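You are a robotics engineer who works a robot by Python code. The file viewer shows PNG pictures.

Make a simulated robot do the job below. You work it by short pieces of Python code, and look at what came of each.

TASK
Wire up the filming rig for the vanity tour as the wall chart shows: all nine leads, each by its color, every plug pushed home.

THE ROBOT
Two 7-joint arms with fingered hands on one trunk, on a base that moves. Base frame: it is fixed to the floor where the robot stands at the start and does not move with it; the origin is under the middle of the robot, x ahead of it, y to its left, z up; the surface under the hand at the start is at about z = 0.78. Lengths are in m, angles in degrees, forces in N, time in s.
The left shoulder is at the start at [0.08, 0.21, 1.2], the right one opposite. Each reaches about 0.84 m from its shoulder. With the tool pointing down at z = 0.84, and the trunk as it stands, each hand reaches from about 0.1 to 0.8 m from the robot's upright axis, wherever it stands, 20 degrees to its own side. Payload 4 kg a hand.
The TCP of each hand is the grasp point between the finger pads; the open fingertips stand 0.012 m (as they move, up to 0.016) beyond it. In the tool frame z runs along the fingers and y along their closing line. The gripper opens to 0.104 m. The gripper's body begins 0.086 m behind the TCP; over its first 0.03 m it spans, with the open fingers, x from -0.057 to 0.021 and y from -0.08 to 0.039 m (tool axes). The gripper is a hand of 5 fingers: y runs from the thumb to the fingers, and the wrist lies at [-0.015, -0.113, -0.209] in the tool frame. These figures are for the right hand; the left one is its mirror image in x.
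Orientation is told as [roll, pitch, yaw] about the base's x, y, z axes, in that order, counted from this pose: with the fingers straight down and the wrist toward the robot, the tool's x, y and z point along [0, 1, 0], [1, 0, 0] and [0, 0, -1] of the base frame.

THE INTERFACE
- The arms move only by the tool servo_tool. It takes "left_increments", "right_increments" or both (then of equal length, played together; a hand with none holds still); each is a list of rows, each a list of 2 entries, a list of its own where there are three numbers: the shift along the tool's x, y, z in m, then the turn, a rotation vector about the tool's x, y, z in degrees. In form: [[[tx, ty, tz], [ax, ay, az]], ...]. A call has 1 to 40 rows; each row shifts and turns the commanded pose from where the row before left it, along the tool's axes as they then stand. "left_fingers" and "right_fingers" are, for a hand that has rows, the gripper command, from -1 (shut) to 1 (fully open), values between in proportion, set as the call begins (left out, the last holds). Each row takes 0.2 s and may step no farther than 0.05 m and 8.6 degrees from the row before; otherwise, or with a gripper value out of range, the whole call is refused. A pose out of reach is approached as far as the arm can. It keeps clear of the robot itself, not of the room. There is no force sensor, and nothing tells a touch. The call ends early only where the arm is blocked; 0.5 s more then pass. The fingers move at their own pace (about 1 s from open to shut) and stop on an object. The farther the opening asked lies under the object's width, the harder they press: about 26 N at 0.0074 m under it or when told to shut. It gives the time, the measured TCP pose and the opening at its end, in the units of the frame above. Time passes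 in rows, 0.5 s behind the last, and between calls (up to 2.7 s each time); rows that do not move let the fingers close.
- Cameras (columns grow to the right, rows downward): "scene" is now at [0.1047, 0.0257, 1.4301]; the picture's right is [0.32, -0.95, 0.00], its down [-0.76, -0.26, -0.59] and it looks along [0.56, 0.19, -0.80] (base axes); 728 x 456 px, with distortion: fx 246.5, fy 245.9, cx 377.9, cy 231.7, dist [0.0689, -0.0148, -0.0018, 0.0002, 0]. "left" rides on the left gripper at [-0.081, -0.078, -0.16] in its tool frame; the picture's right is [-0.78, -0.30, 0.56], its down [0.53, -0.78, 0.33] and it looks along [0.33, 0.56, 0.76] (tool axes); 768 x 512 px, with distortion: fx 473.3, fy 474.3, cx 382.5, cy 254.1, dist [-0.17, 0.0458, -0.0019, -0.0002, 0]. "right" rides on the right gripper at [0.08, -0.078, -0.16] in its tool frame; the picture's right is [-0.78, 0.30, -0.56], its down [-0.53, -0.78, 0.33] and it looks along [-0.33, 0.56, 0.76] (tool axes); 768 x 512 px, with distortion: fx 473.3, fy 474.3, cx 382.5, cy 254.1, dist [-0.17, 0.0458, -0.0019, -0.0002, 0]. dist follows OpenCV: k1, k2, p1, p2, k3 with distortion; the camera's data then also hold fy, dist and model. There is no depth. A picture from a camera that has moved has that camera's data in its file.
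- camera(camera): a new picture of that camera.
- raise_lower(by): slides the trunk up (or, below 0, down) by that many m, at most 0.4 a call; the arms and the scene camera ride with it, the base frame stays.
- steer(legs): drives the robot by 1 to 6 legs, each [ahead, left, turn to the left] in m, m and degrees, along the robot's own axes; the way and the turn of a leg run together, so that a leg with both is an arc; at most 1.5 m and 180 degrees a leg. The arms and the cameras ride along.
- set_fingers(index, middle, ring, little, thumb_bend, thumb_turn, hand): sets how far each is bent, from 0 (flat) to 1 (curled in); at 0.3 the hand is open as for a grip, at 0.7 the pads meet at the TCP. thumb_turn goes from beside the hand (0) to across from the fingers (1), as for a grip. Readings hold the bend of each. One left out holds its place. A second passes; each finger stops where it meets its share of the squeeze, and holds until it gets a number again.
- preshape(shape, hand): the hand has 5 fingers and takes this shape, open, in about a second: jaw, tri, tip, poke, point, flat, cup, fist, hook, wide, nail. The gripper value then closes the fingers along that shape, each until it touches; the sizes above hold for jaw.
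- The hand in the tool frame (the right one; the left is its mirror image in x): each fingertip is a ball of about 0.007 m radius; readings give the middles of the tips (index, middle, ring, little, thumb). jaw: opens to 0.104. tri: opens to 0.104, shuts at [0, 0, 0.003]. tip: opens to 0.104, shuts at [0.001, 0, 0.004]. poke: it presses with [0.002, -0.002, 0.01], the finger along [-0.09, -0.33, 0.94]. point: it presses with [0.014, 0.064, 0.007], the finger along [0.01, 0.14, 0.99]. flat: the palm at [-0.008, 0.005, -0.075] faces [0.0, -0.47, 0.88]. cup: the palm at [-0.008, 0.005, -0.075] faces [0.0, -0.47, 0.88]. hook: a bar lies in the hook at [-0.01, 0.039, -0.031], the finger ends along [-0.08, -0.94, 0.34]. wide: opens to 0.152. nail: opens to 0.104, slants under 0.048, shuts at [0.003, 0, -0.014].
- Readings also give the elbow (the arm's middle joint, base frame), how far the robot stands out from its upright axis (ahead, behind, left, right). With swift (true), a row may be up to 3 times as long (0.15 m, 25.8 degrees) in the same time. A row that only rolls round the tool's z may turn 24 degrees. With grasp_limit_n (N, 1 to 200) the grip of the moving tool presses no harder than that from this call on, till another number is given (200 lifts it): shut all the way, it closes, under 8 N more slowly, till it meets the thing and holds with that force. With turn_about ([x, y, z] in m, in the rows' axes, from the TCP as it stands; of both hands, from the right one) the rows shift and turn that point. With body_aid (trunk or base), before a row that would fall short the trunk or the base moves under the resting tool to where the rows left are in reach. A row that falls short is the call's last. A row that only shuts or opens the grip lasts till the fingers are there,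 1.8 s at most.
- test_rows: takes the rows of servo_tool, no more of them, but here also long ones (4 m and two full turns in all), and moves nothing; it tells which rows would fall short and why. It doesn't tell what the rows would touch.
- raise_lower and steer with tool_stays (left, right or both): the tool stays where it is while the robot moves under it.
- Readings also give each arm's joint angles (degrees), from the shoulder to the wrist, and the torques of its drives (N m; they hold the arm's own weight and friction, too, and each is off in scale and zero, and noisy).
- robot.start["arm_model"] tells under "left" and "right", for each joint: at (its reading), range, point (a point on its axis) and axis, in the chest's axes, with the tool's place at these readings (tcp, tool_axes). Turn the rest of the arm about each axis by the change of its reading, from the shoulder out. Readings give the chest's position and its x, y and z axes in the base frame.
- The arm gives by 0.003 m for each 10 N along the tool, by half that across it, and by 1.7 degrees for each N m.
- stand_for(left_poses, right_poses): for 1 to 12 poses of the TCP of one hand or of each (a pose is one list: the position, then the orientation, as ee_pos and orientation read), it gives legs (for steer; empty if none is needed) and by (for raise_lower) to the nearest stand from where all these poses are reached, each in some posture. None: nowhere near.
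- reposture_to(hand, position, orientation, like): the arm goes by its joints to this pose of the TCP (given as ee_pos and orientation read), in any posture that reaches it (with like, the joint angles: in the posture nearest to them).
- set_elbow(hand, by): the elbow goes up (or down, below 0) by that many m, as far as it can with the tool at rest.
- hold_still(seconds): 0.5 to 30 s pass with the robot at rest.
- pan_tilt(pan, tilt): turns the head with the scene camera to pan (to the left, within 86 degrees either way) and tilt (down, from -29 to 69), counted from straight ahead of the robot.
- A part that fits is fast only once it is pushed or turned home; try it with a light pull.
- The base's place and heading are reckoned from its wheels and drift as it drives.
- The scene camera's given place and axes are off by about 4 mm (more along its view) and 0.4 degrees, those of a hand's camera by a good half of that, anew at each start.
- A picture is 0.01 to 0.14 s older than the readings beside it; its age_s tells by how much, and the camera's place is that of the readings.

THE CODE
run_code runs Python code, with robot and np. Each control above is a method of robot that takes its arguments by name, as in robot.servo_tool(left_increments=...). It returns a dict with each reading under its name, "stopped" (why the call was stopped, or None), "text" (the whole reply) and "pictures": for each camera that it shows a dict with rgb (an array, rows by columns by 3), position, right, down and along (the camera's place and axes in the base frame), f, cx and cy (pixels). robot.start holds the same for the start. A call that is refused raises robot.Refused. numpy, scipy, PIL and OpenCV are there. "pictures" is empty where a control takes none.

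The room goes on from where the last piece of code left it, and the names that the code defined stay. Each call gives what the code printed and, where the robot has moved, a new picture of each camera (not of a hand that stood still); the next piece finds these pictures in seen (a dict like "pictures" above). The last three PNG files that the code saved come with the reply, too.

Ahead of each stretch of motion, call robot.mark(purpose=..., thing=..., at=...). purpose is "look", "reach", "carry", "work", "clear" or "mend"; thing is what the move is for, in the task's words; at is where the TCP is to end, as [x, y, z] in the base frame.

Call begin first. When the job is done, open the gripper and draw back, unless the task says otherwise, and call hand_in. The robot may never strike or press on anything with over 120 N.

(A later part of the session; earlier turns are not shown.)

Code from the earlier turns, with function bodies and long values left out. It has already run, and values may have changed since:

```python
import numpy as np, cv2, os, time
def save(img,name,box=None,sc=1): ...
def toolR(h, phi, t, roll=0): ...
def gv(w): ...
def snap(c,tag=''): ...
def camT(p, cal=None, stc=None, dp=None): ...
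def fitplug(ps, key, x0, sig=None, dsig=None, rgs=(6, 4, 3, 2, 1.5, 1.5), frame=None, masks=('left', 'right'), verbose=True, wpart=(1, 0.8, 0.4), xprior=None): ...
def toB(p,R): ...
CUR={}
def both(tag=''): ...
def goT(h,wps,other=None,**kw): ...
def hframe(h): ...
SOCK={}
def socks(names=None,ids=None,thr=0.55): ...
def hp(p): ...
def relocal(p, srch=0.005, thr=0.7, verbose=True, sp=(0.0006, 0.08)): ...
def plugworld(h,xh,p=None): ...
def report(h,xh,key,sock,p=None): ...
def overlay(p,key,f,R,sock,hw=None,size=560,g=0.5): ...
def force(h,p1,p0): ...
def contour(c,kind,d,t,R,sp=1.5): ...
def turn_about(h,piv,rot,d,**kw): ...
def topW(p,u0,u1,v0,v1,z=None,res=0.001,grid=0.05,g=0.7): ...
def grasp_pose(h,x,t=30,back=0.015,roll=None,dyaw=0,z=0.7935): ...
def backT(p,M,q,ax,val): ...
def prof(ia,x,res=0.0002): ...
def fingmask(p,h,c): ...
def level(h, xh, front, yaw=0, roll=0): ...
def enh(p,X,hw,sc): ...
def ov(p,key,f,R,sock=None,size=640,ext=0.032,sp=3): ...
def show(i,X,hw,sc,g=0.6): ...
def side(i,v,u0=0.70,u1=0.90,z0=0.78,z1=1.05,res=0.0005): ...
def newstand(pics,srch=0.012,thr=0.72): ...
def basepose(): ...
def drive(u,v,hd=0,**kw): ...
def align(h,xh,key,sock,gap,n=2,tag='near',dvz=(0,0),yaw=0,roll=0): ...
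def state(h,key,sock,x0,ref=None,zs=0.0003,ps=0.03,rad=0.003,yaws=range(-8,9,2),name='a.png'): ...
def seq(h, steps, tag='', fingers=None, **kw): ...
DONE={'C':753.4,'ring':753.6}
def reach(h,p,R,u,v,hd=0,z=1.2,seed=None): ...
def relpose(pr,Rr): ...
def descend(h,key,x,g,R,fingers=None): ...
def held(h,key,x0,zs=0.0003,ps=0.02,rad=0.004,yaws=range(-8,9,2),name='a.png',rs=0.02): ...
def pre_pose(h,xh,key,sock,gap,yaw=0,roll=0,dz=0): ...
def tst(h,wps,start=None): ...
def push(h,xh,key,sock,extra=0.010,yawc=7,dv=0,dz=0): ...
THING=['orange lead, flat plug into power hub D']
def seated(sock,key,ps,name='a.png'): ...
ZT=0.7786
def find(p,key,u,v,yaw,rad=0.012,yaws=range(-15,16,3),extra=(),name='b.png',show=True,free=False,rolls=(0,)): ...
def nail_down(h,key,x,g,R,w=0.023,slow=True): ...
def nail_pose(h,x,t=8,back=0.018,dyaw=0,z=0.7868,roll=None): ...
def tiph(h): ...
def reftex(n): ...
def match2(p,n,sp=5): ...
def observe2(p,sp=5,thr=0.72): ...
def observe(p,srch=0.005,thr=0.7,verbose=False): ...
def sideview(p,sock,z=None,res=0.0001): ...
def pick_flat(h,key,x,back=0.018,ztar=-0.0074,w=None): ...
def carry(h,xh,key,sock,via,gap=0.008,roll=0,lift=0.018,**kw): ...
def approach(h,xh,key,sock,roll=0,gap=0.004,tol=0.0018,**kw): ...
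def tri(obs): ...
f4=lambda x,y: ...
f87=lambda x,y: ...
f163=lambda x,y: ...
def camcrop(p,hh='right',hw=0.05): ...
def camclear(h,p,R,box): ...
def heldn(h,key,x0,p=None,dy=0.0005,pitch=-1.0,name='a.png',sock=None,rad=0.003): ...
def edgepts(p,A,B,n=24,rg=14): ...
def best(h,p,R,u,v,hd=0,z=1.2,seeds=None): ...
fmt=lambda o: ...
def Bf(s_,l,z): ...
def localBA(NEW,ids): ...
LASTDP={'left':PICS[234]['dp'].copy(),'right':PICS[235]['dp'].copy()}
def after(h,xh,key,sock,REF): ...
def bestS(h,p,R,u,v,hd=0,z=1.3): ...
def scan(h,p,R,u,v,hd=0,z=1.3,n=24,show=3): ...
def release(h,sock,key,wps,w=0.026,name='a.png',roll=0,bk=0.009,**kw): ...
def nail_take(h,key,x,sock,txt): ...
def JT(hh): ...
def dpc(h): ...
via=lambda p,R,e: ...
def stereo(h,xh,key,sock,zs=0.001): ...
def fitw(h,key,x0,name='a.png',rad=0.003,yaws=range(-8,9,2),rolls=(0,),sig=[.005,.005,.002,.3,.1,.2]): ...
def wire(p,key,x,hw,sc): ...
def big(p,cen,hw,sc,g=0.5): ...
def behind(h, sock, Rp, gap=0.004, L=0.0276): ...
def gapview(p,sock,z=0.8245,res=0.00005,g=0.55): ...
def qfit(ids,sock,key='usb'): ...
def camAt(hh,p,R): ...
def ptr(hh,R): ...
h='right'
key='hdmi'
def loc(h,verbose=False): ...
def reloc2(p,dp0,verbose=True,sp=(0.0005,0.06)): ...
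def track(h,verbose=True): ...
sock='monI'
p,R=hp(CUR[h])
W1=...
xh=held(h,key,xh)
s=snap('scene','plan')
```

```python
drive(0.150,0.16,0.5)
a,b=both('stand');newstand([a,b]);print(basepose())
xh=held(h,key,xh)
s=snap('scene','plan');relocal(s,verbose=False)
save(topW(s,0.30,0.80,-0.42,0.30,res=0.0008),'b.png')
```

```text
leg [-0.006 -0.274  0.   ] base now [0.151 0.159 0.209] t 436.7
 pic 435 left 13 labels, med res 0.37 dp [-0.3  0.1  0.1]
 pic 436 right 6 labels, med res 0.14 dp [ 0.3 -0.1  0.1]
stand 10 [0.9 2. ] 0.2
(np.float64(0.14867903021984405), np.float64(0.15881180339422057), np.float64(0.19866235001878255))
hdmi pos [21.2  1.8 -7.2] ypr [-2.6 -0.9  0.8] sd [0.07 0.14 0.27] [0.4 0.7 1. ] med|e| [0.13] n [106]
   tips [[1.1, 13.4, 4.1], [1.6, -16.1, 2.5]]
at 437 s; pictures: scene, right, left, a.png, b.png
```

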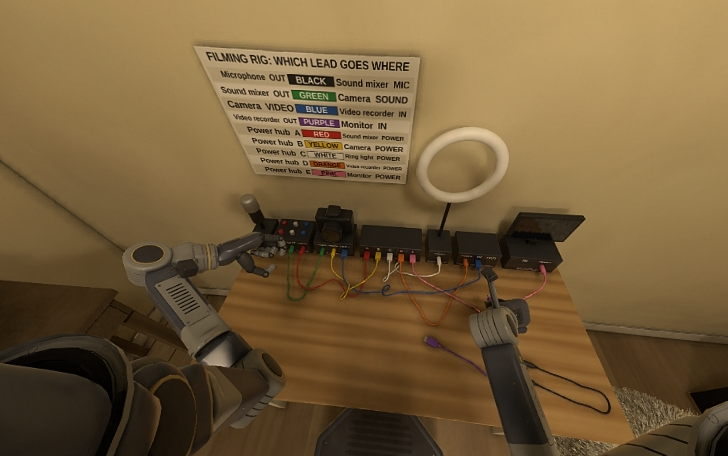

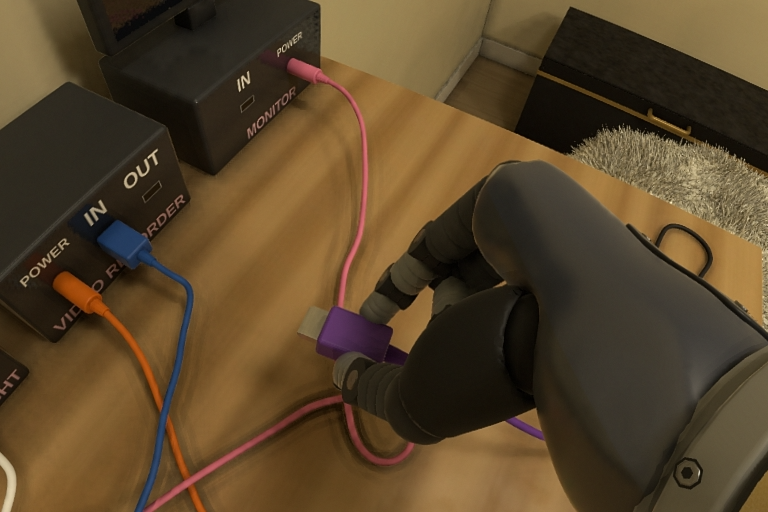

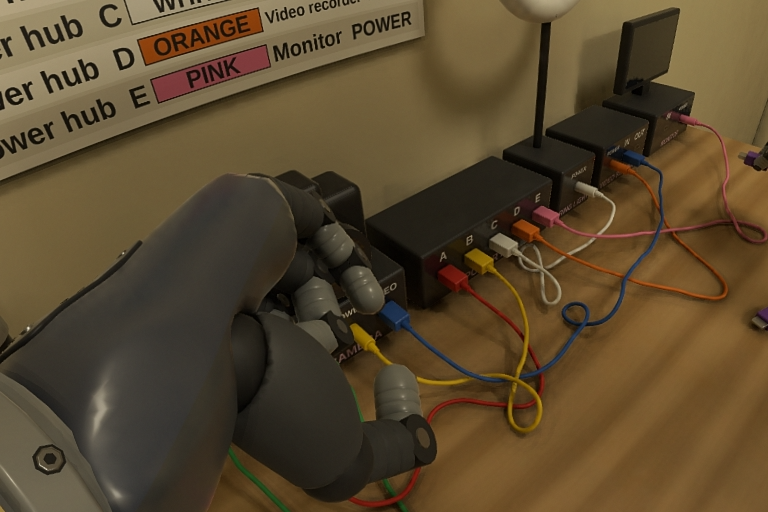

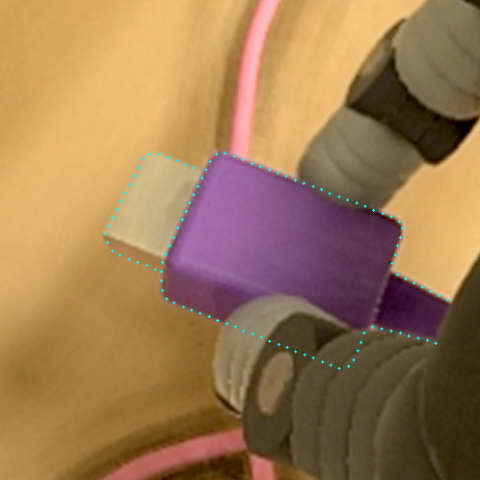

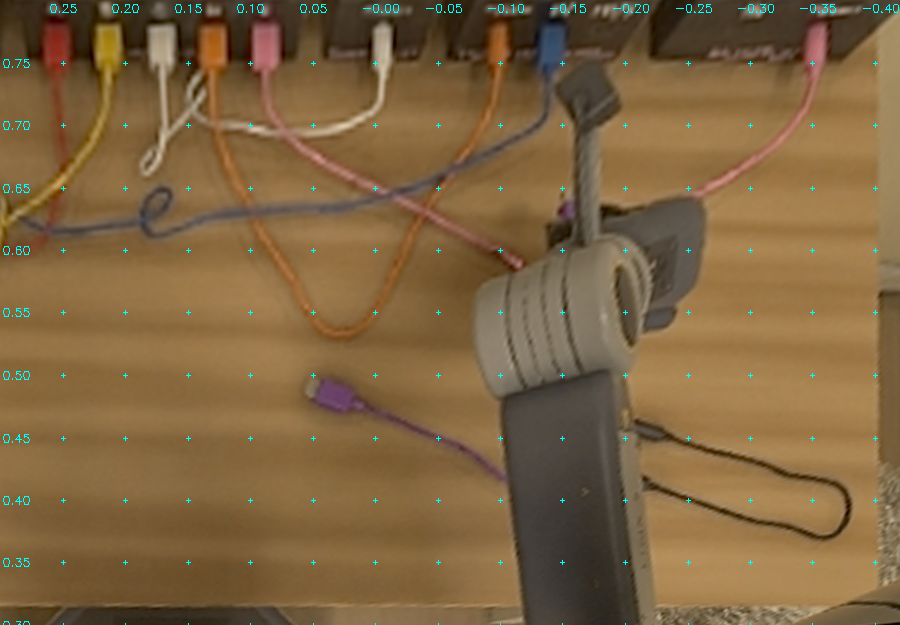

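```python
LASTDP[h]=CUR[h]['dp'].copy()
carry(h,xh,key,sock,lambda p,R,e:[(np.array([0.645,-0.215,0.875]),toolR(h,8,30,0),0.03)],gap=0.008,lift=0)
print(loc(h,True))
xh=state(h,key,sock,xh)
s=snap('scene','plan');relocal(s,verbose=False)
save(topW(s,0.38,0.80,-0.42,0.15,res=0.0007),'b.png');save(CUR['left']['rgb'],'c.png',box=(500,0,768,360),sc=3)
```

```text
[right 439] rows 10 err mm [-1.  -1.2 -0.9] deg 0.26 at [ 0.7147 -0.2794  0.8252] w 0.0133 q [-3, 21, 32, 66, -41, -46, 85] elb [ 0.32 -0.04  1.01] t 439.5
pic 439 right labels 2 shift mm [0.7 0.4 0. ] rot [ 0.02 -0.05  0.  ] res {'monI': 0.1, 'monN': 0.1}
pic 439 right labels 2 shift mm [0.7 0.4 0. ] rot [ 0.02 -0.05  0.  ] res {'monI': 0.1, 'monN': 0.1}
pic 439 right labels 2 shift mm [0.8 0.5 0. ] rot [ 0.04 -0.02 -0.  ] res {'monI': 0.1, 'monN': 0.1}
2
tips [[0.9, 12.5, 3.6], [3.2, -15.8, 2.7]]
hdmi pos [22.1  1.3 -6.9] ypr [-5.1 -2.6  0.5] sd [0.08 0.13 0.27] [0.4 0.8 1.4] med|e| [0.17] n [131]
tip-socket mm [-7.3 -1.4 -0.3] front gap 16.5 ypr [-2.3 -1.8 -0.3]
at 440 s; pictures: scene, right, a.png, b.png, c.png
```

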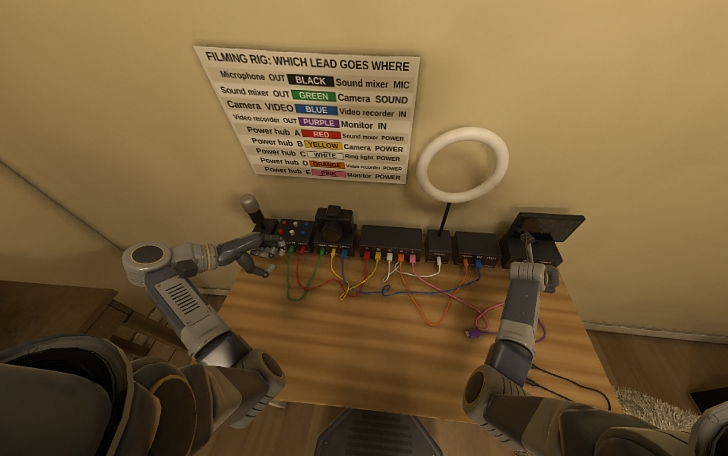

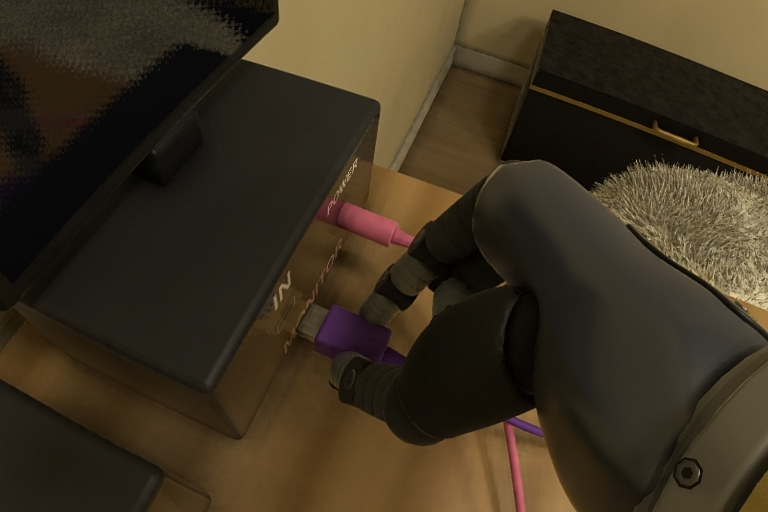

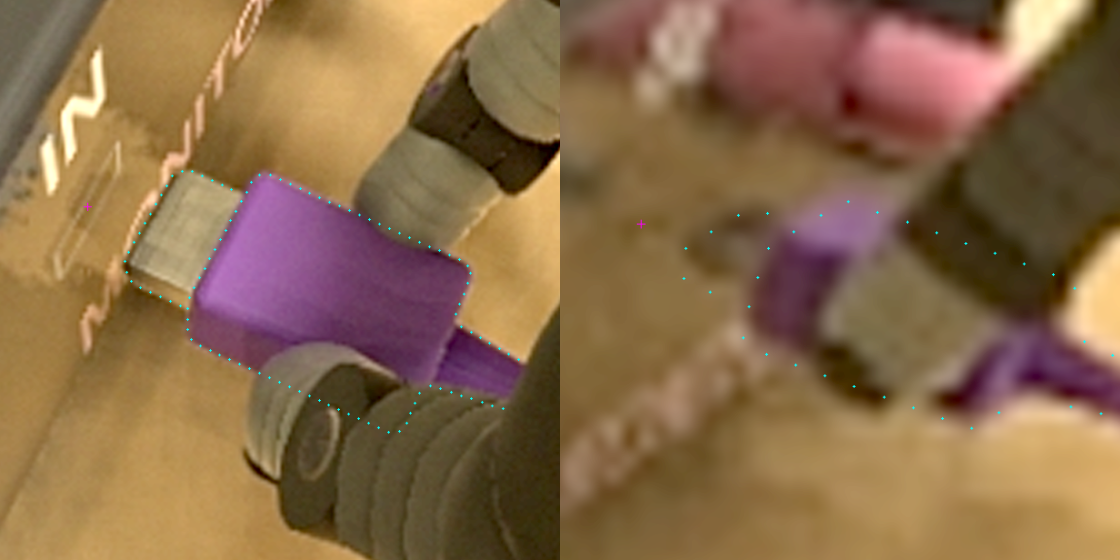

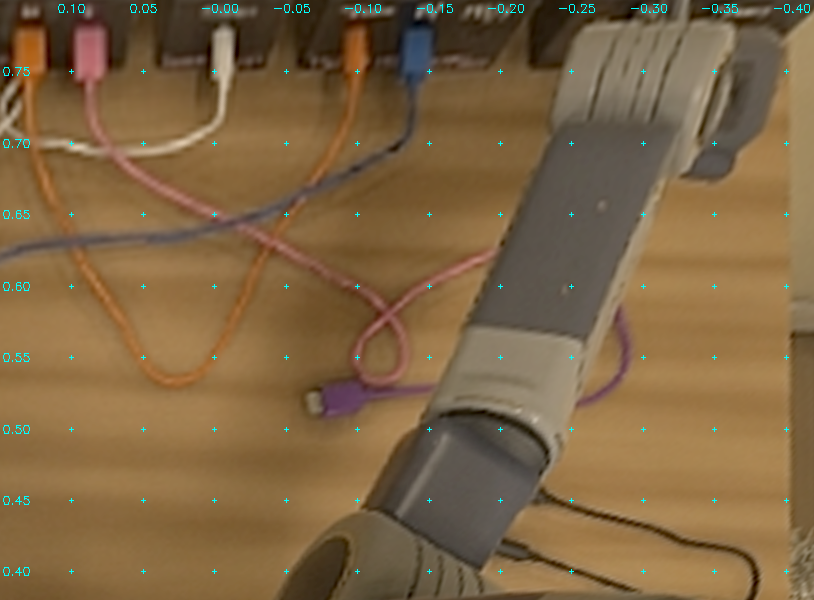

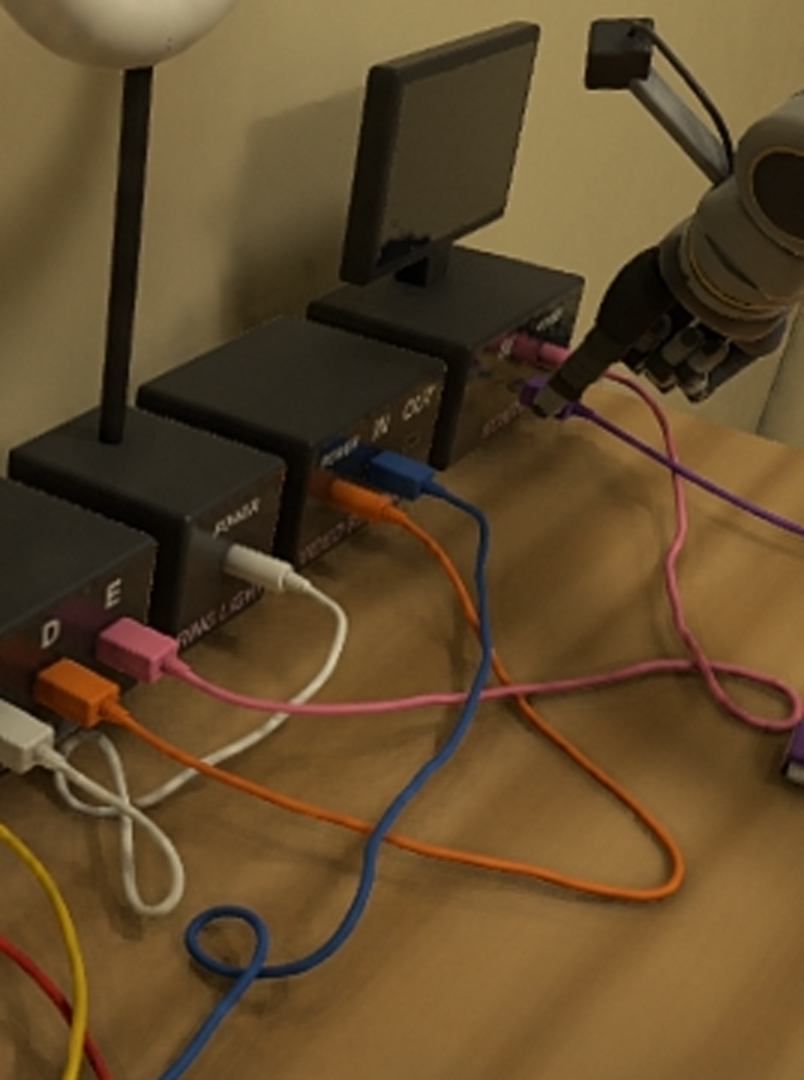

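```python
xh[4]=np.radians(-1.5)
robot.mark(purpose="work",thing=THING[0],at=toB(hp(CUR[h])[0]+[0.0165,0.001,0],np.eye(3))[0].tolist())
align(h,xh,key,sock,0.003);track(h)
xh=state(h,key,sock,xh,rad=0.002,ps=0.02);qfit([CUR[h]['id']],'monP','bar');
```

```text
align by mm [4.5 0.2 0.9] rot [0.3 0.7 2.3]
[right 442] moved mm [4.4 2.1 2.4] turn [0.2 0.7 2.3] at [ 0.7192 -0.2773  0.8276] w 0.0133 tq [-0.53, 7.75, -1.99, 7.95, -0.63, 0.78, 0.06] t 440.5
pic 442 labels {'monI': 0.1, 'monN': 0.3} d dp [ 0.8 -0.6  0.2]
tips [[0.9, 12.5, 3.6], [1.6, -16.5, 2.2]]
hdmi pos [21.7  1.8 -6.8] ypr [-4.3 -2.4  0.2] sd [0.07 0.14 0.27] [0.4 0.7 1.4] med|e| [0.2] n [138]
tip-socket mm [-3.9  1.4  2.2] front gap 13.1 ypr [ 0.8 -0.9 -0.3]
[442] monP bar pos [ 753.2 -335.3  818.7] ypr [-2.3 -0.2 -0. ] sd [0.17 0.24 0.29] [1.1 1.4 0. ] med|e| [0.14] n [94]
at 441 s; pictures: scene, right, a.png
```

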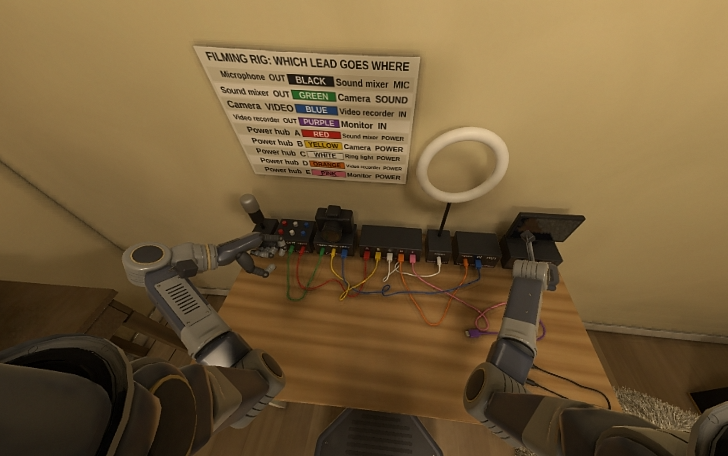

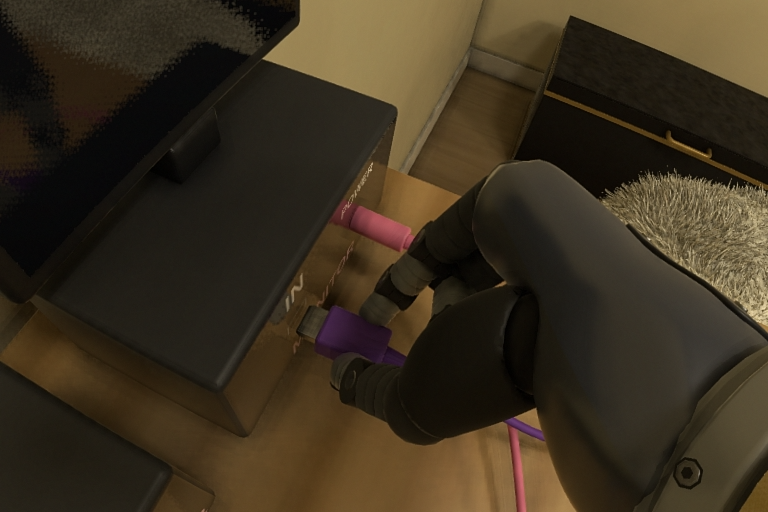

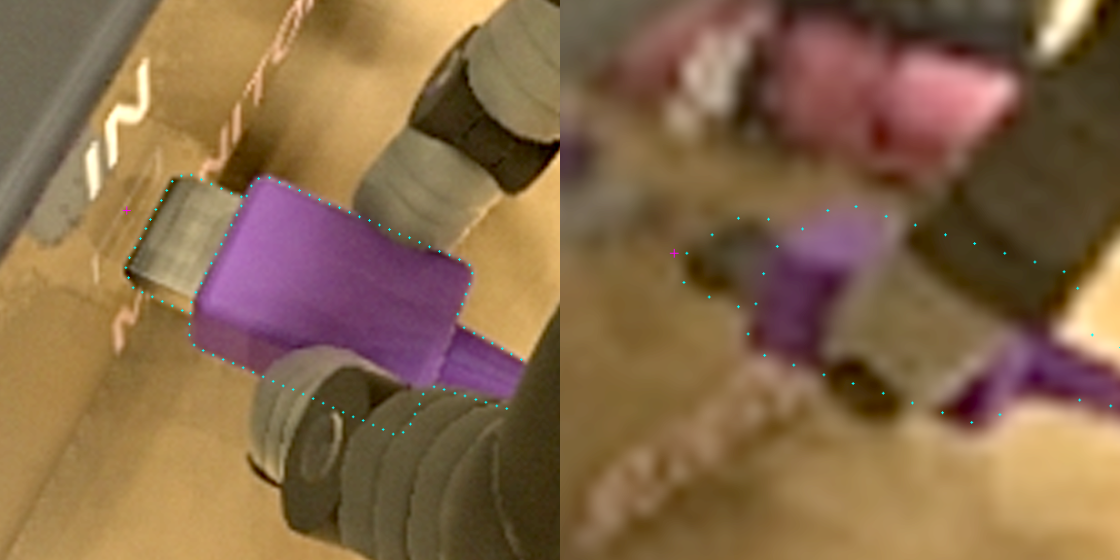

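```python
seq(h,[([0.0018,-0.0011,-0.0019],[0,0,-0.3],2,SOCK[sock])],tag='near');track(h)
xh=state(h,key,sock,xh,rad=0.002,ps=0.02);qfit([CUR[h]['id']],'monP','bar')
m=CUR['left'];relocal(m,verbose=False)
xp,_,im=fitplug([m],'bar',np.r_[SOCK['monP']+[-0.0005,0,0],0,0,0],sig=[.005,.0002,.005,.02,.02,.02],rgs=(2,1.5,1.2))
xp,_,im=fitplug([m],'hdmi',np.r_[SOCK['recI']+[-0.0005,0,0],0,0,0],sig=[.005,.0002,.005,.02,.02,.02],rgs=(2,1.5,1.2))
f,Rp_=plugworld(h,xh)
xp,_,im=fitplug([m],'hdmi',np.r_[f,0,0,0],sig=[.005,.0002,.005,.02,.02,.02],rgs=(2,1.5,1.2));print(f)
```

```text
[right 444] asked [ 1.8 -0.9 -1.9] moved [ 2.1 -2.5 -0.5] turn [ 0.   0.  -0.5] at [ 0.7212 -0.2798  0.8271] w 0.0133 t 441.4
pic 444 no labels (kept dp)
tips [[0.9, 12.5, 3.6], [1.6, -16.5, 2.2]]
hdmi pos [21.7  1.8 -6.7] ypr [-4.2 -2.7  0.3] sd [0.07 0.13 0.27] [0.4 0.7 1.4] med|e| [0.14] n [137]
tip-socket mm [-1.9 -1.2  1.8] front gap 11.1 ypr [ 0.5 -1.2 -0.2]
[444] monP bar pos [ 753.9 -337.8  818.8] ypr [-3.5  1.8 -0. ] sd [0.2  0.25 0.29] [1.7 2.2 0. ] med|e| [0.2] n [73]
bar pos [ 753.4 -335.5  819. ] ypr [-0.  -0.1  0. ] sd [1.07 0.2  0.62] [1.1 1.1 0. ] med|e| [0.35] n [14]
hdmi pos [ 753.4 -130.3  818. ] ypr [-0.1 -0.4 -0.6] sd [0.53 0.2  0.47] [1.1 1.  1.1] med|e| [0.32] n [40]
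hdmi pos [ 742.5 -276.9  818.8] ypr [-0.1 -0.3  0.1] sd [0.49 0.2  0.46] [1.1 1.1 1.1] med|e| [0.26] n [34]
[ 0.7429 -0.2769  0.8202]
at 441 s; pictures: scene, a.png
```

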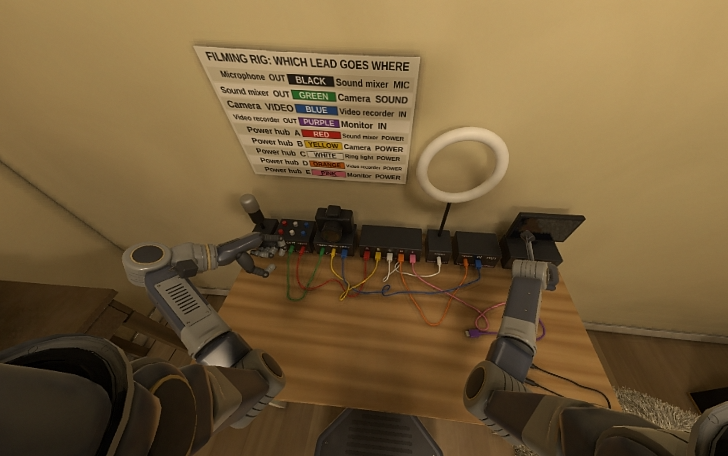

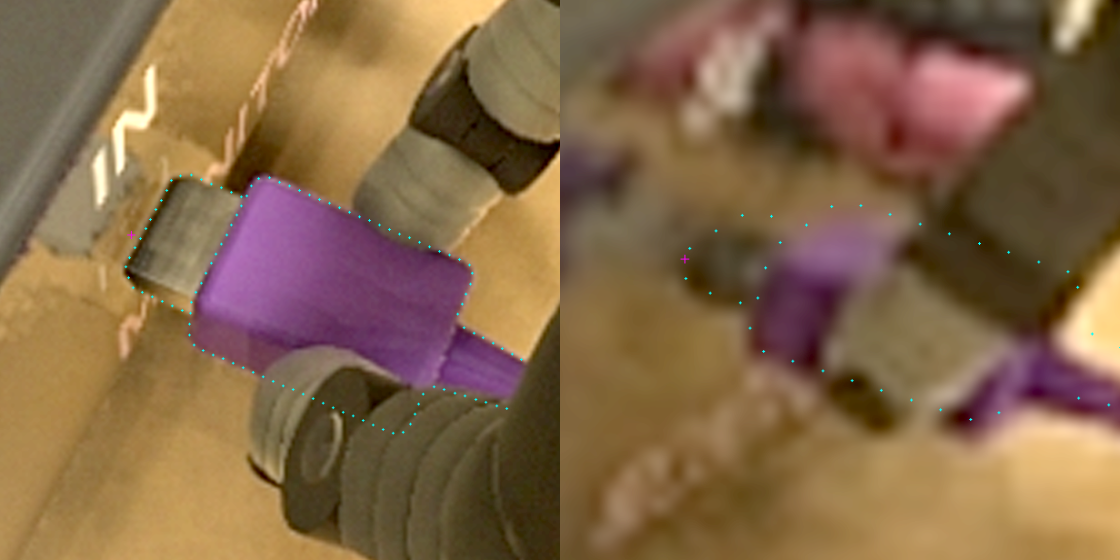

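```python
def anchor(p,sock,key,ref,sig_t=0.0012):
    # shift a label-less picture so that a seated plug is seen where it is known to be
    for it in range(2):
        xw,_,im=fitplug([p],key,np.r_[ref,0,0,0],sig=[.005,.004,.0001,.05,.03,.05],rgs=(4,3,2,1.5),verbose=False)
        d=np.array(ref)-xw[:3];d[2]=0;c0=camT(p)['position'].copy();J=np.zeros((3,3))
        for k in range(3):
            dp=p['dp'].copy();dp[k]+=0.001;J[:,k]=(camT(p,dp=dp)['position']-c0)/0.001
        p['dp']=p['dp'].copy();p['dp'][:3]+=np.linalg.solve(J,d)
        if it==0: print('anchor shift',(d*1e3).round(1))
REF=CUR[h]
seq(h,[([0.0015,-0.0002,-0.0002],None,1),([0.0058,0,0],[0,0,-1.2],2,SOCK[sock])],tag='enter');n=track(h)
if n<2: anchor(CUR[h],'monP','bar',[0.7533,-0.3353,0.8185])
xh2=state(h,key,sock,xh,ref=REF,rad=0.002)
```

```text
[right 446] asked [ 7.2  0.5 -0.2] moved [ 5.5 -2.2 -3. ] turn [-0.   0.3 -1.1] at [ 0.7267 -0.2819  0.8241] w 0.0131 t 442.5
pic 446 no labels (kept dp)
anchor shift [0.2 2.1 0. ]
tips [[0.9, 12.5, 3.6], [-0.9, -15.4, 3.2]]
force on plug (u,v,z) [2.  1.8 1.4] resid [ 0.18  0.49 -0.18 -0.18 -0.02 -0.07 -0.02]
hdmi pos [19.5  4.9 -6.7] ypr [ 6.7 -3.8 -0.5] sd [0.07 0.14 0.28] [0.4 0.9 1.5] med|e| [0.18] n [110]
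tip-socket mm [ 1.2  2.8 -1.1] front gap 7.8 ypr [10.2 -1.9 -0.7]
at 442 s; pictures: scene, right, a.png
```

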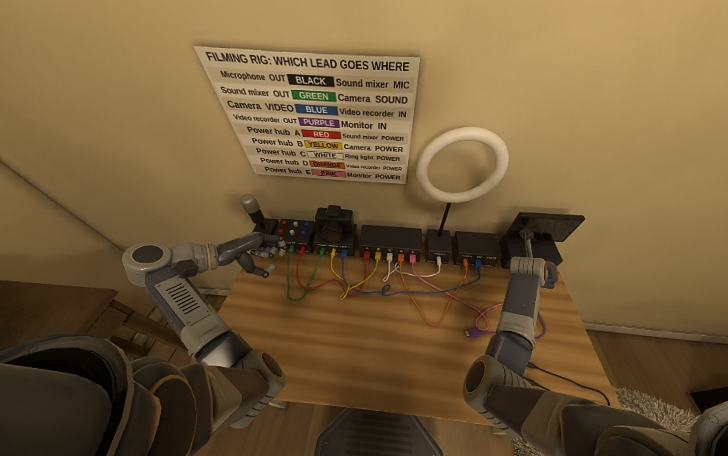

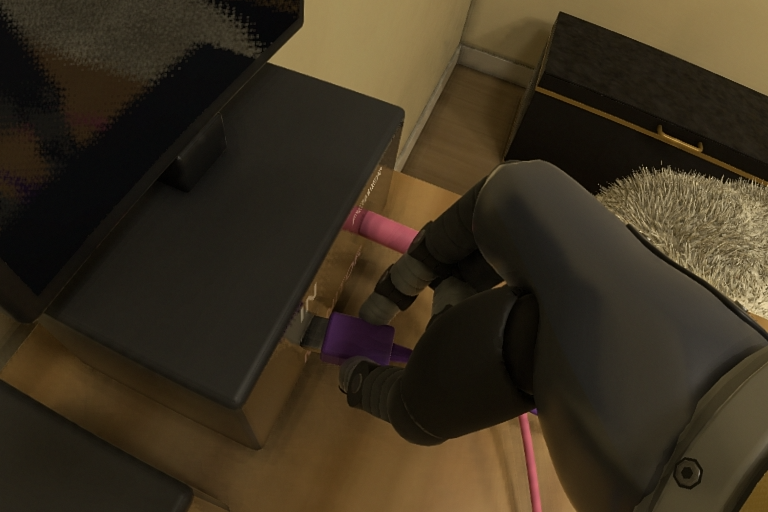

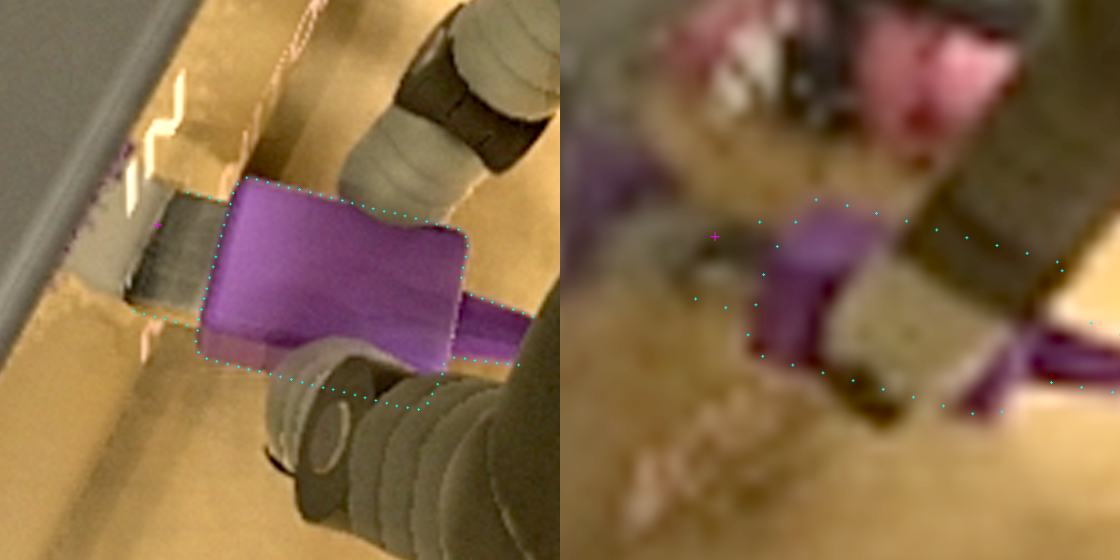

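```python
xh=xh2;f,Rp_=plugworld(h,xh);tip=f+Rp_[:,0]*0.0092
seq(h,[([-0.0003,-0.0026,0.0002],[0,0,-5.0],3,tip)],tag='slide');n=track(h)
if n<2: anchor(CUR[h],'monP','bar',[0.7533,-0.3353,0.8185])
xh2=state(h,key,sock,xh,ref=REF,rad=0.003,yaws=range(-12,7,2))
```

```text
[right 448] asked [-1.  -0.1  0.2] moved [-0.7  2.   1.4] turn [ 0.  -0.3 -5.1] at [ 0.726  -0.2799  0.8255] w 0.0112 t 443.6
pic 448 labels {'monI': 0.1} d dp [-0.7  1.  -0.2]
anchor shift [0.1 0.2 0. ]
tips [[0.9, 12.5, 3.6], [-1.4, -14.7, 3.0]]
force on plug (u,v,z) [0.6 0.7 1.5] resid [-0.26  0.37  0.1  -0.23 -0.11 -0.03  0.01]
hdmi pos [19.8  4.4 -6.7] ypr [ 6.  -4.  -1.6] sd [0.07 0.14 0.28] [0.4 0.9 1.4] med|e| [0.13] n [108]
tip-socket mm [ 1.8  1.  -0.1] front gap 7.4 ypr [ 4.4 -2.4 -1.8]
at 444 s; pictures: scene, right, a.png
```

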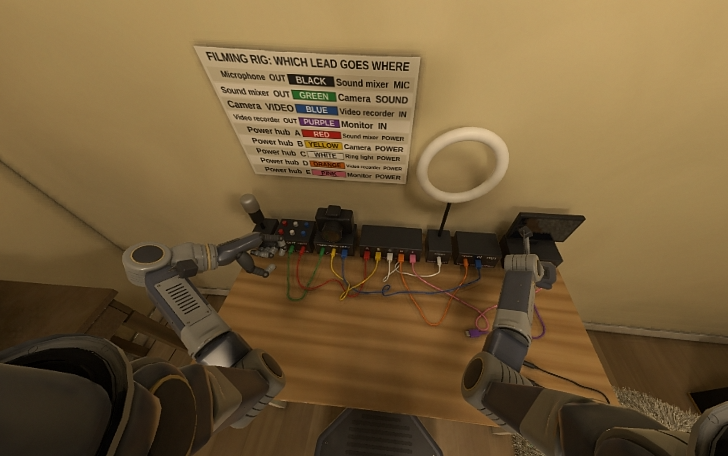

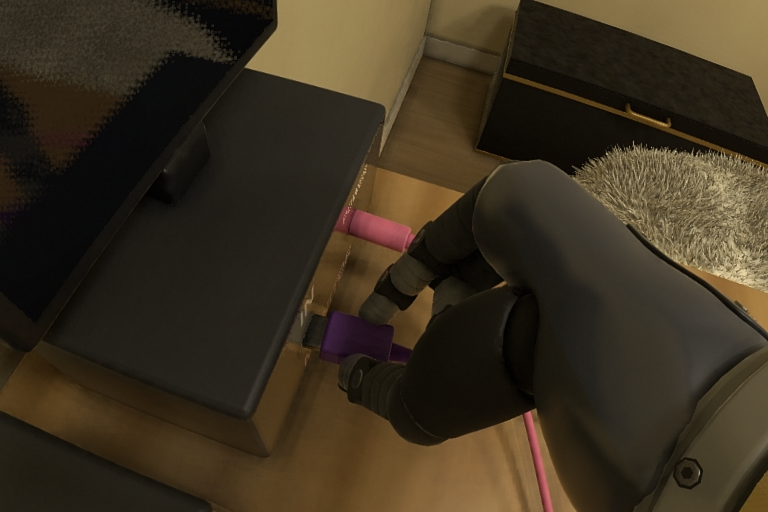

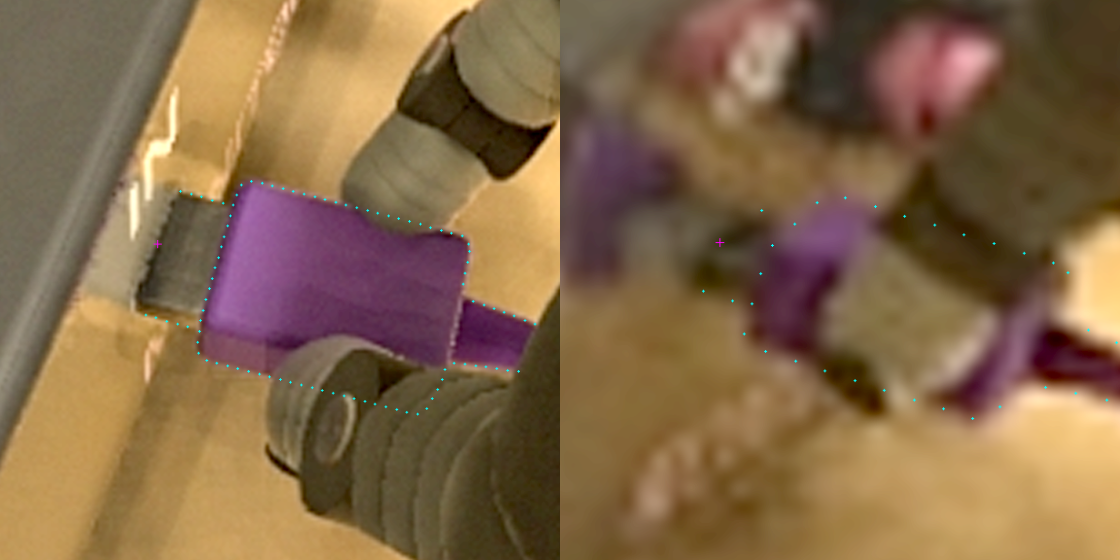

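```python
xh=xh2
seq(h,[([0.0005,-0.0009,0],[0,0,-2.0],1,SOCK[sock]),([0.0038,0,0],[0,0,-1.0],2,SOCK[sock])],tag='enter');n=track(h)
if n<2: anchor(CUR[h],'monP','bar',[0.7533,-0.3353,0.8185])
xh2=state(h,key,sock,xh,ref=REF,rad=0.003,yaws=range(-6,7,2))
```

```text
[right 450] asked [4.1 0.6 0. ] moved [ 2.2  1.3 -2.2] turn [ 0.1  0.5 -3.1] at [ 0.7282 -0.2787  0.8233] w 0.0113 t 444.6
pic 450 labels {'monI': 0.1} d dp [ 0.7 -0.6  0.2]
anchor shift [ 0.1 -0.5  0. ]
tips [[0.9, 12.5, 3.6], [-1.4, -14.7, 3.0]]
force on plug (u,v,z) [ 4.7 -0.6  0.5] resid [ 0.53  1.23 -0.35 -0.48  0.01 -0.17 -0.04]
hdmi pos [19.6  4.1 -6.8] ypr [ 5.7 -4.1 -2.7] sd [0.07 0.14 0.28] [0.4 0.9 1.4] med|e| [0.11] n [101]
tip-socket mm [ 3.4 -1.2 -2.2] front gap 5.8 ypr [ 1.1 -2.  -2.8]
at 445 s; pictures: scene, right, a.png
```

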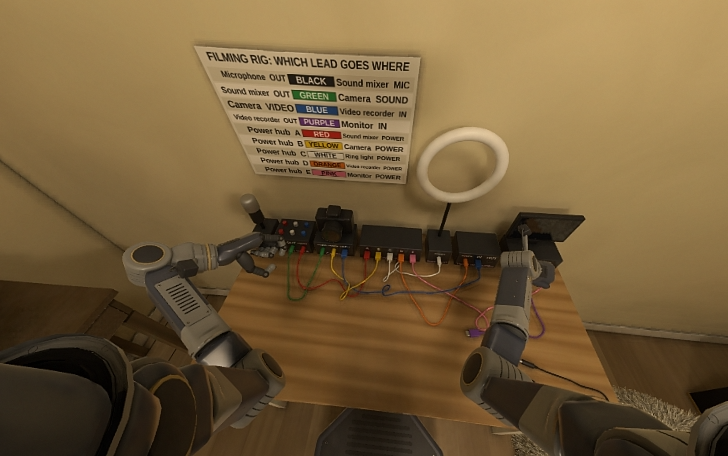

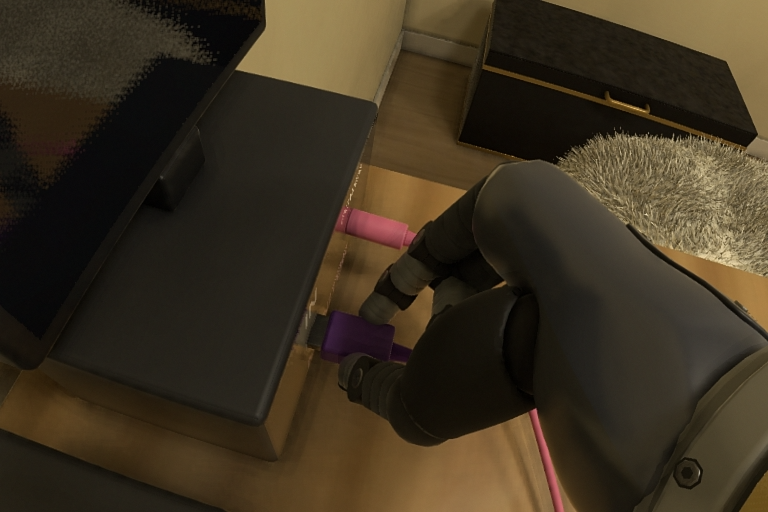

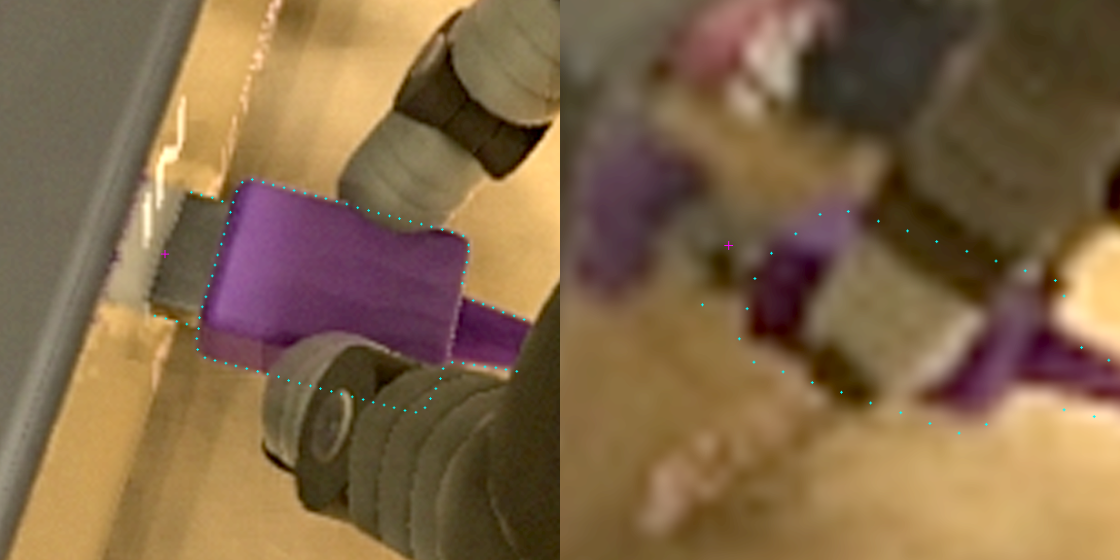

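```python
xh=xh2
seq(h,[([0.007,0,0],[0,0,-1.0],3,SOCK[sock]),([0.0075,0,0],[0,0,-0.8],3,SOCK[sock]+[0.006,0,0])],tag='push');n=track(h);force(h,CUR[h],REF)
qfit([CUR[h]['id']],'monI','hdmi');qfit([CUR[h]['id']],'monP','bar')
save(np.hstack([gapview(CUR[h],'monI'),gapview(CUR[h],'monP',z=0.8240)]),'b.png')
```

```text
[right 452] asked [14.4  0.8  0. ] moved [9.2 0.9 3. ] turn [ 0.   0.2 -2. ] at [ 0.7373 -0.2778  0.8263] w 0.0113 t 446.3
pic 452 no labels (kept dp)
force on plug (u,v,z) [10.9  0.5 -1.2] resid [ 0.39  1.17 -0.84 -0.95 -0.22 -0.15 -0.05]
[452] monI hdmi pos [ 752.8 -275.9  818.5] ypr [ 0.1 -0.2 -4.4] sd [0.08 0.16 0.29] [0.5 1.1 1.8] med|e| [0.12] n [82]
[452] monP bar pos [ 753.  -335.7  818.6] ypr [-1.7 -0.2 -0. ] sd [0.25 0.24 0.29] [1.6 2.  0. ] med|e| [0.1] n [84]
at 446 s; pictures: scene, right, b.png
```

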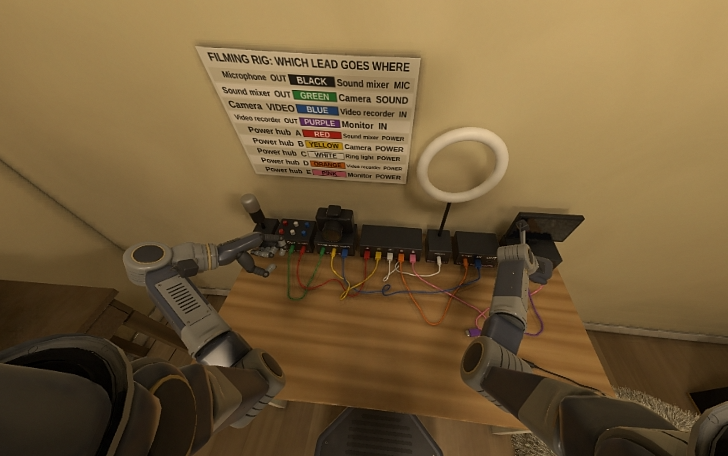

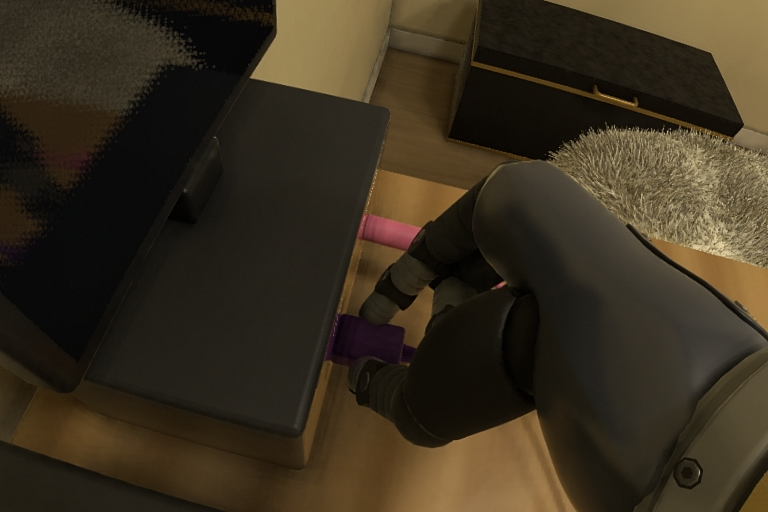

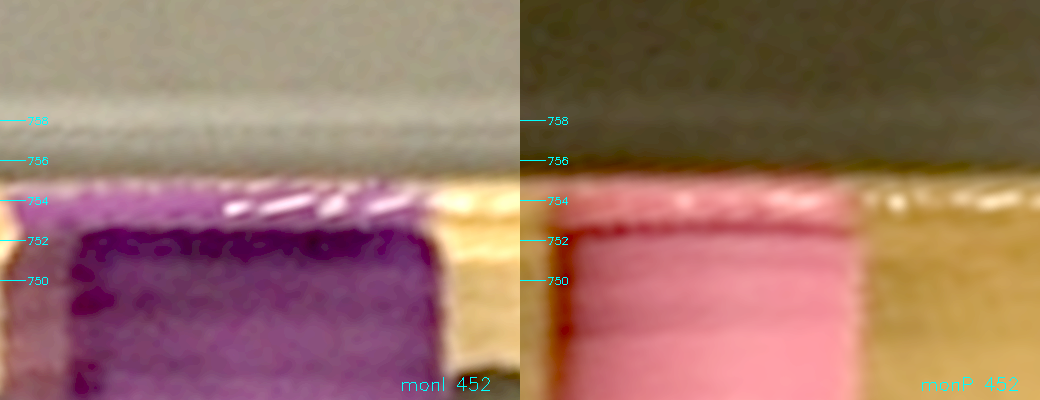

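```python
seq(h,[([0.003,0,0],None,1),([0,0,0],None,1),([-0.016,0,0],[0,0,1.0],4,SOCK[sock])],tag='pull');n=track(h);force(h,CUR[h],REF)
qfit([CUR[h]['id']],'monI','hdmi');qfit([CUR[h]['id']],'monP','bar')
save(np.hstack([gapview(CUR[h],'monI'),gapview(CUR[h],'monP',z=0.8240)]),'b.png')
s=snap('scene','plan');relocal(s,verbose=False)
save(topW(s,0.42,0.66,-0.30,0.02,res=0.0004,grid=0.02),'a.png')
```

```text
[right 454] asked [-13.   -0.2   0. ] moved [-0.7 -1.8  0.4] turn [-0.  -0.8  1.3] at [ 0.7366 -0.2796  0.8267] w 0.0111 t 447.9
pic 454 no labels (kept dp)
force on plug (u,v,z) [-5.   1.7  0.1] resid [-0.09  1.13 -0.09 -0.68 -0.2  -0.12 -0.03]
[454] monI hdmi pos [ 753.2 -278.   818.6] ypr [-0.8  0.5 -4.9] sd [0.1  0.16 0.29] [0.8 1.6 1.8] med|e| [0.1] n [73]
[454] monP bar pos [ 753.2 -338.   818.7] ypr [-2.9  0.9 -0. ] sd [0.29 0.24 0.29] [1.7 2.1 0. ] med|e| [0.07] n [80]
at 448 s; pictures: scene, b.png, a.png
```

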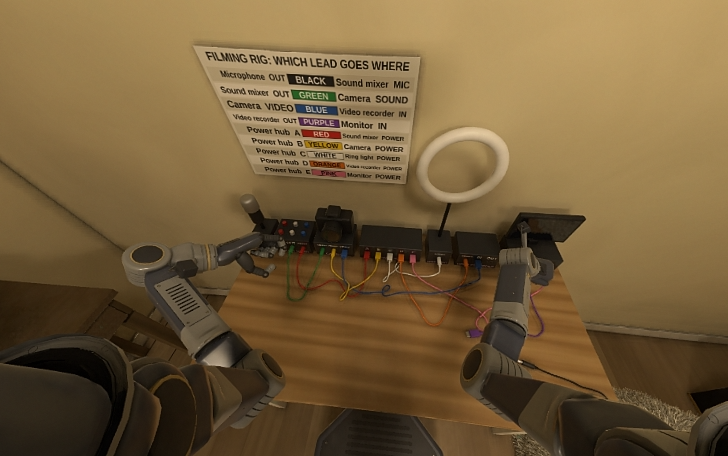

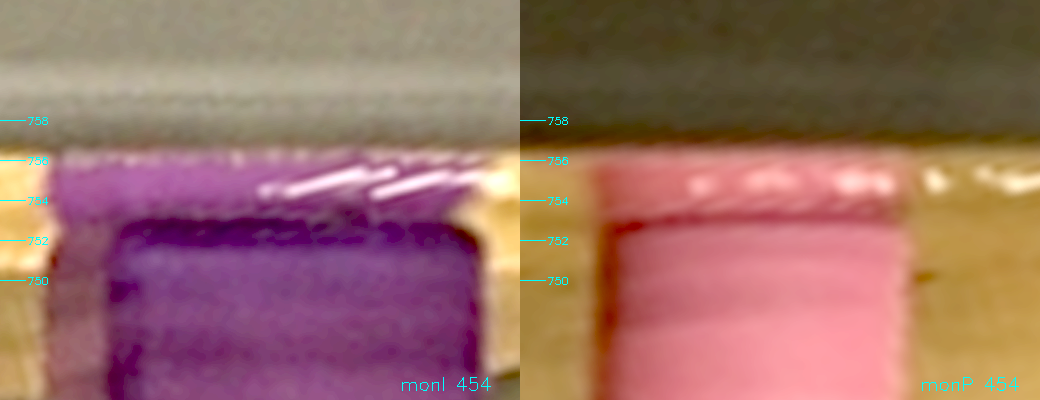

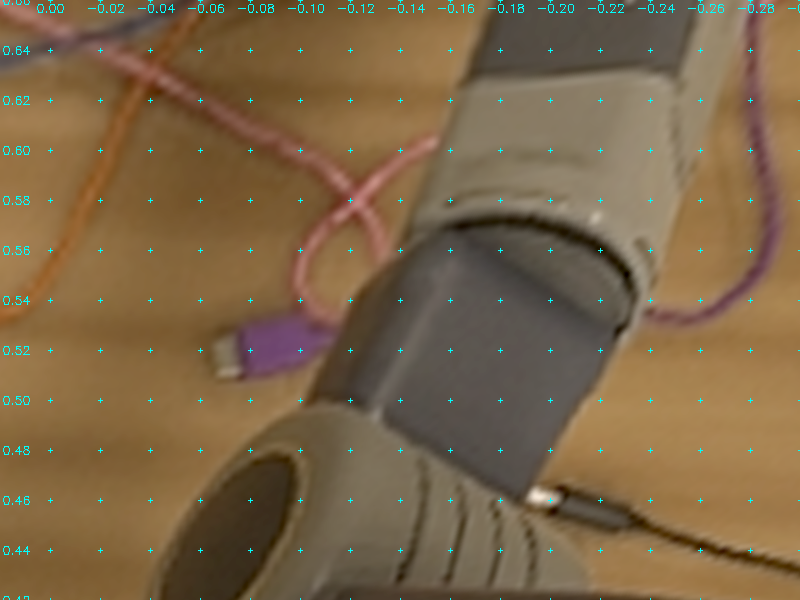

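```python
DONE['monI']=753.5;THING[0]='purple lead, second plug into Recorder OUT';sock='recO'
xp2=np.array([0.518,-0.075,ZT+0.006,np.radians(100),0,0])
g,R=grasp_pose(h,xp2,back=0.018)
p,R0=hp(CUR[h])
W=[(p+[0.002,0,0.0008],R0,0.0008),(p+[-0.010,0,0.028],R0,0.012),(np.array([0.64,-0.21,0.875]),toolR(h,40,30,0)),(g+[0,0,0.045],R)]
robot.mark(purpose="reach",thing='purple lead, second plug',at=toB(g,R)[0].tolist())
goT(h,W,fingers=gv(0.029),tag='hover')
LASTDP[h]=np.zeros(6);print(loc(h,True))
x=find(CUR[h],key,0.518,-0.075,100,free=True)
for s_,k_ in (('recI','hdmi'),('recP','bar'),('ring','bar'),('E','usb'),('D','usb')):
    try: qfit([CUR[h]['id']],s_,k_)
    except Exception as e: print('not in view')
```

```text
[right 457] rows 21 err mm [-5.6  3.9 -3.1] deg 0.35 at [ 0.5158 -0.0907  0.8354] w 0.0277 q [5, -5, 35, 92, 50, -83, -44] elb [ 0.19 -0.04  1.  ] t 452.4
pic 457 right labels 5 shift mm [ 1.2 -0.2  0.6] rot [ 0.11  0.08 -0.01] res 0.31
5
hdmi pos [516.4 -77.6 784.1] ypr [99.9  3.  -2.4] sd [0.57 0.2  1.36] [0.8 1.7 3.8] med|e| [0.08] n [84]
[457] recI hdmi pos [ 753.8 -129.9  818.7] ypr [-0.3 -4.7  2.2] sd [0.63 0.14 0.29] [0.5 1.2 1.1] med|e| [0.14] n [77]
[457] recP bar pos [753.5 -90.  818.6] ypr [-0.7 -0.8 -0. ] sd [0.66 0.16 0.3 ] [0.5 1.2 0. ] med|e| [0.12] n [55]
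[457] ring bar pos [752.9  -0.  818.6] ypr [ 1.2  0.8 -0. ] sd [1.69 0.33 0.3 ] [1.6 2.5 0. ] med|e| [0.29] n [40]
[457] E usb pos [753.8  90.2 818.7] ypr [-0.3 -1.   1.5] sd [0.86 0.47 0.29] [1.2 1.3 2. ] med|e| [0.15] n [54]
[457] D usb pos [752.1 130.  818.6] ypr [ 0.4 -0.4  1.2] sd [1.08 0.57 0.29] [2.1 1.6 3.5] med|e| [0.09] n [30]
at 452 s; pictures: scene, right, b.png
```

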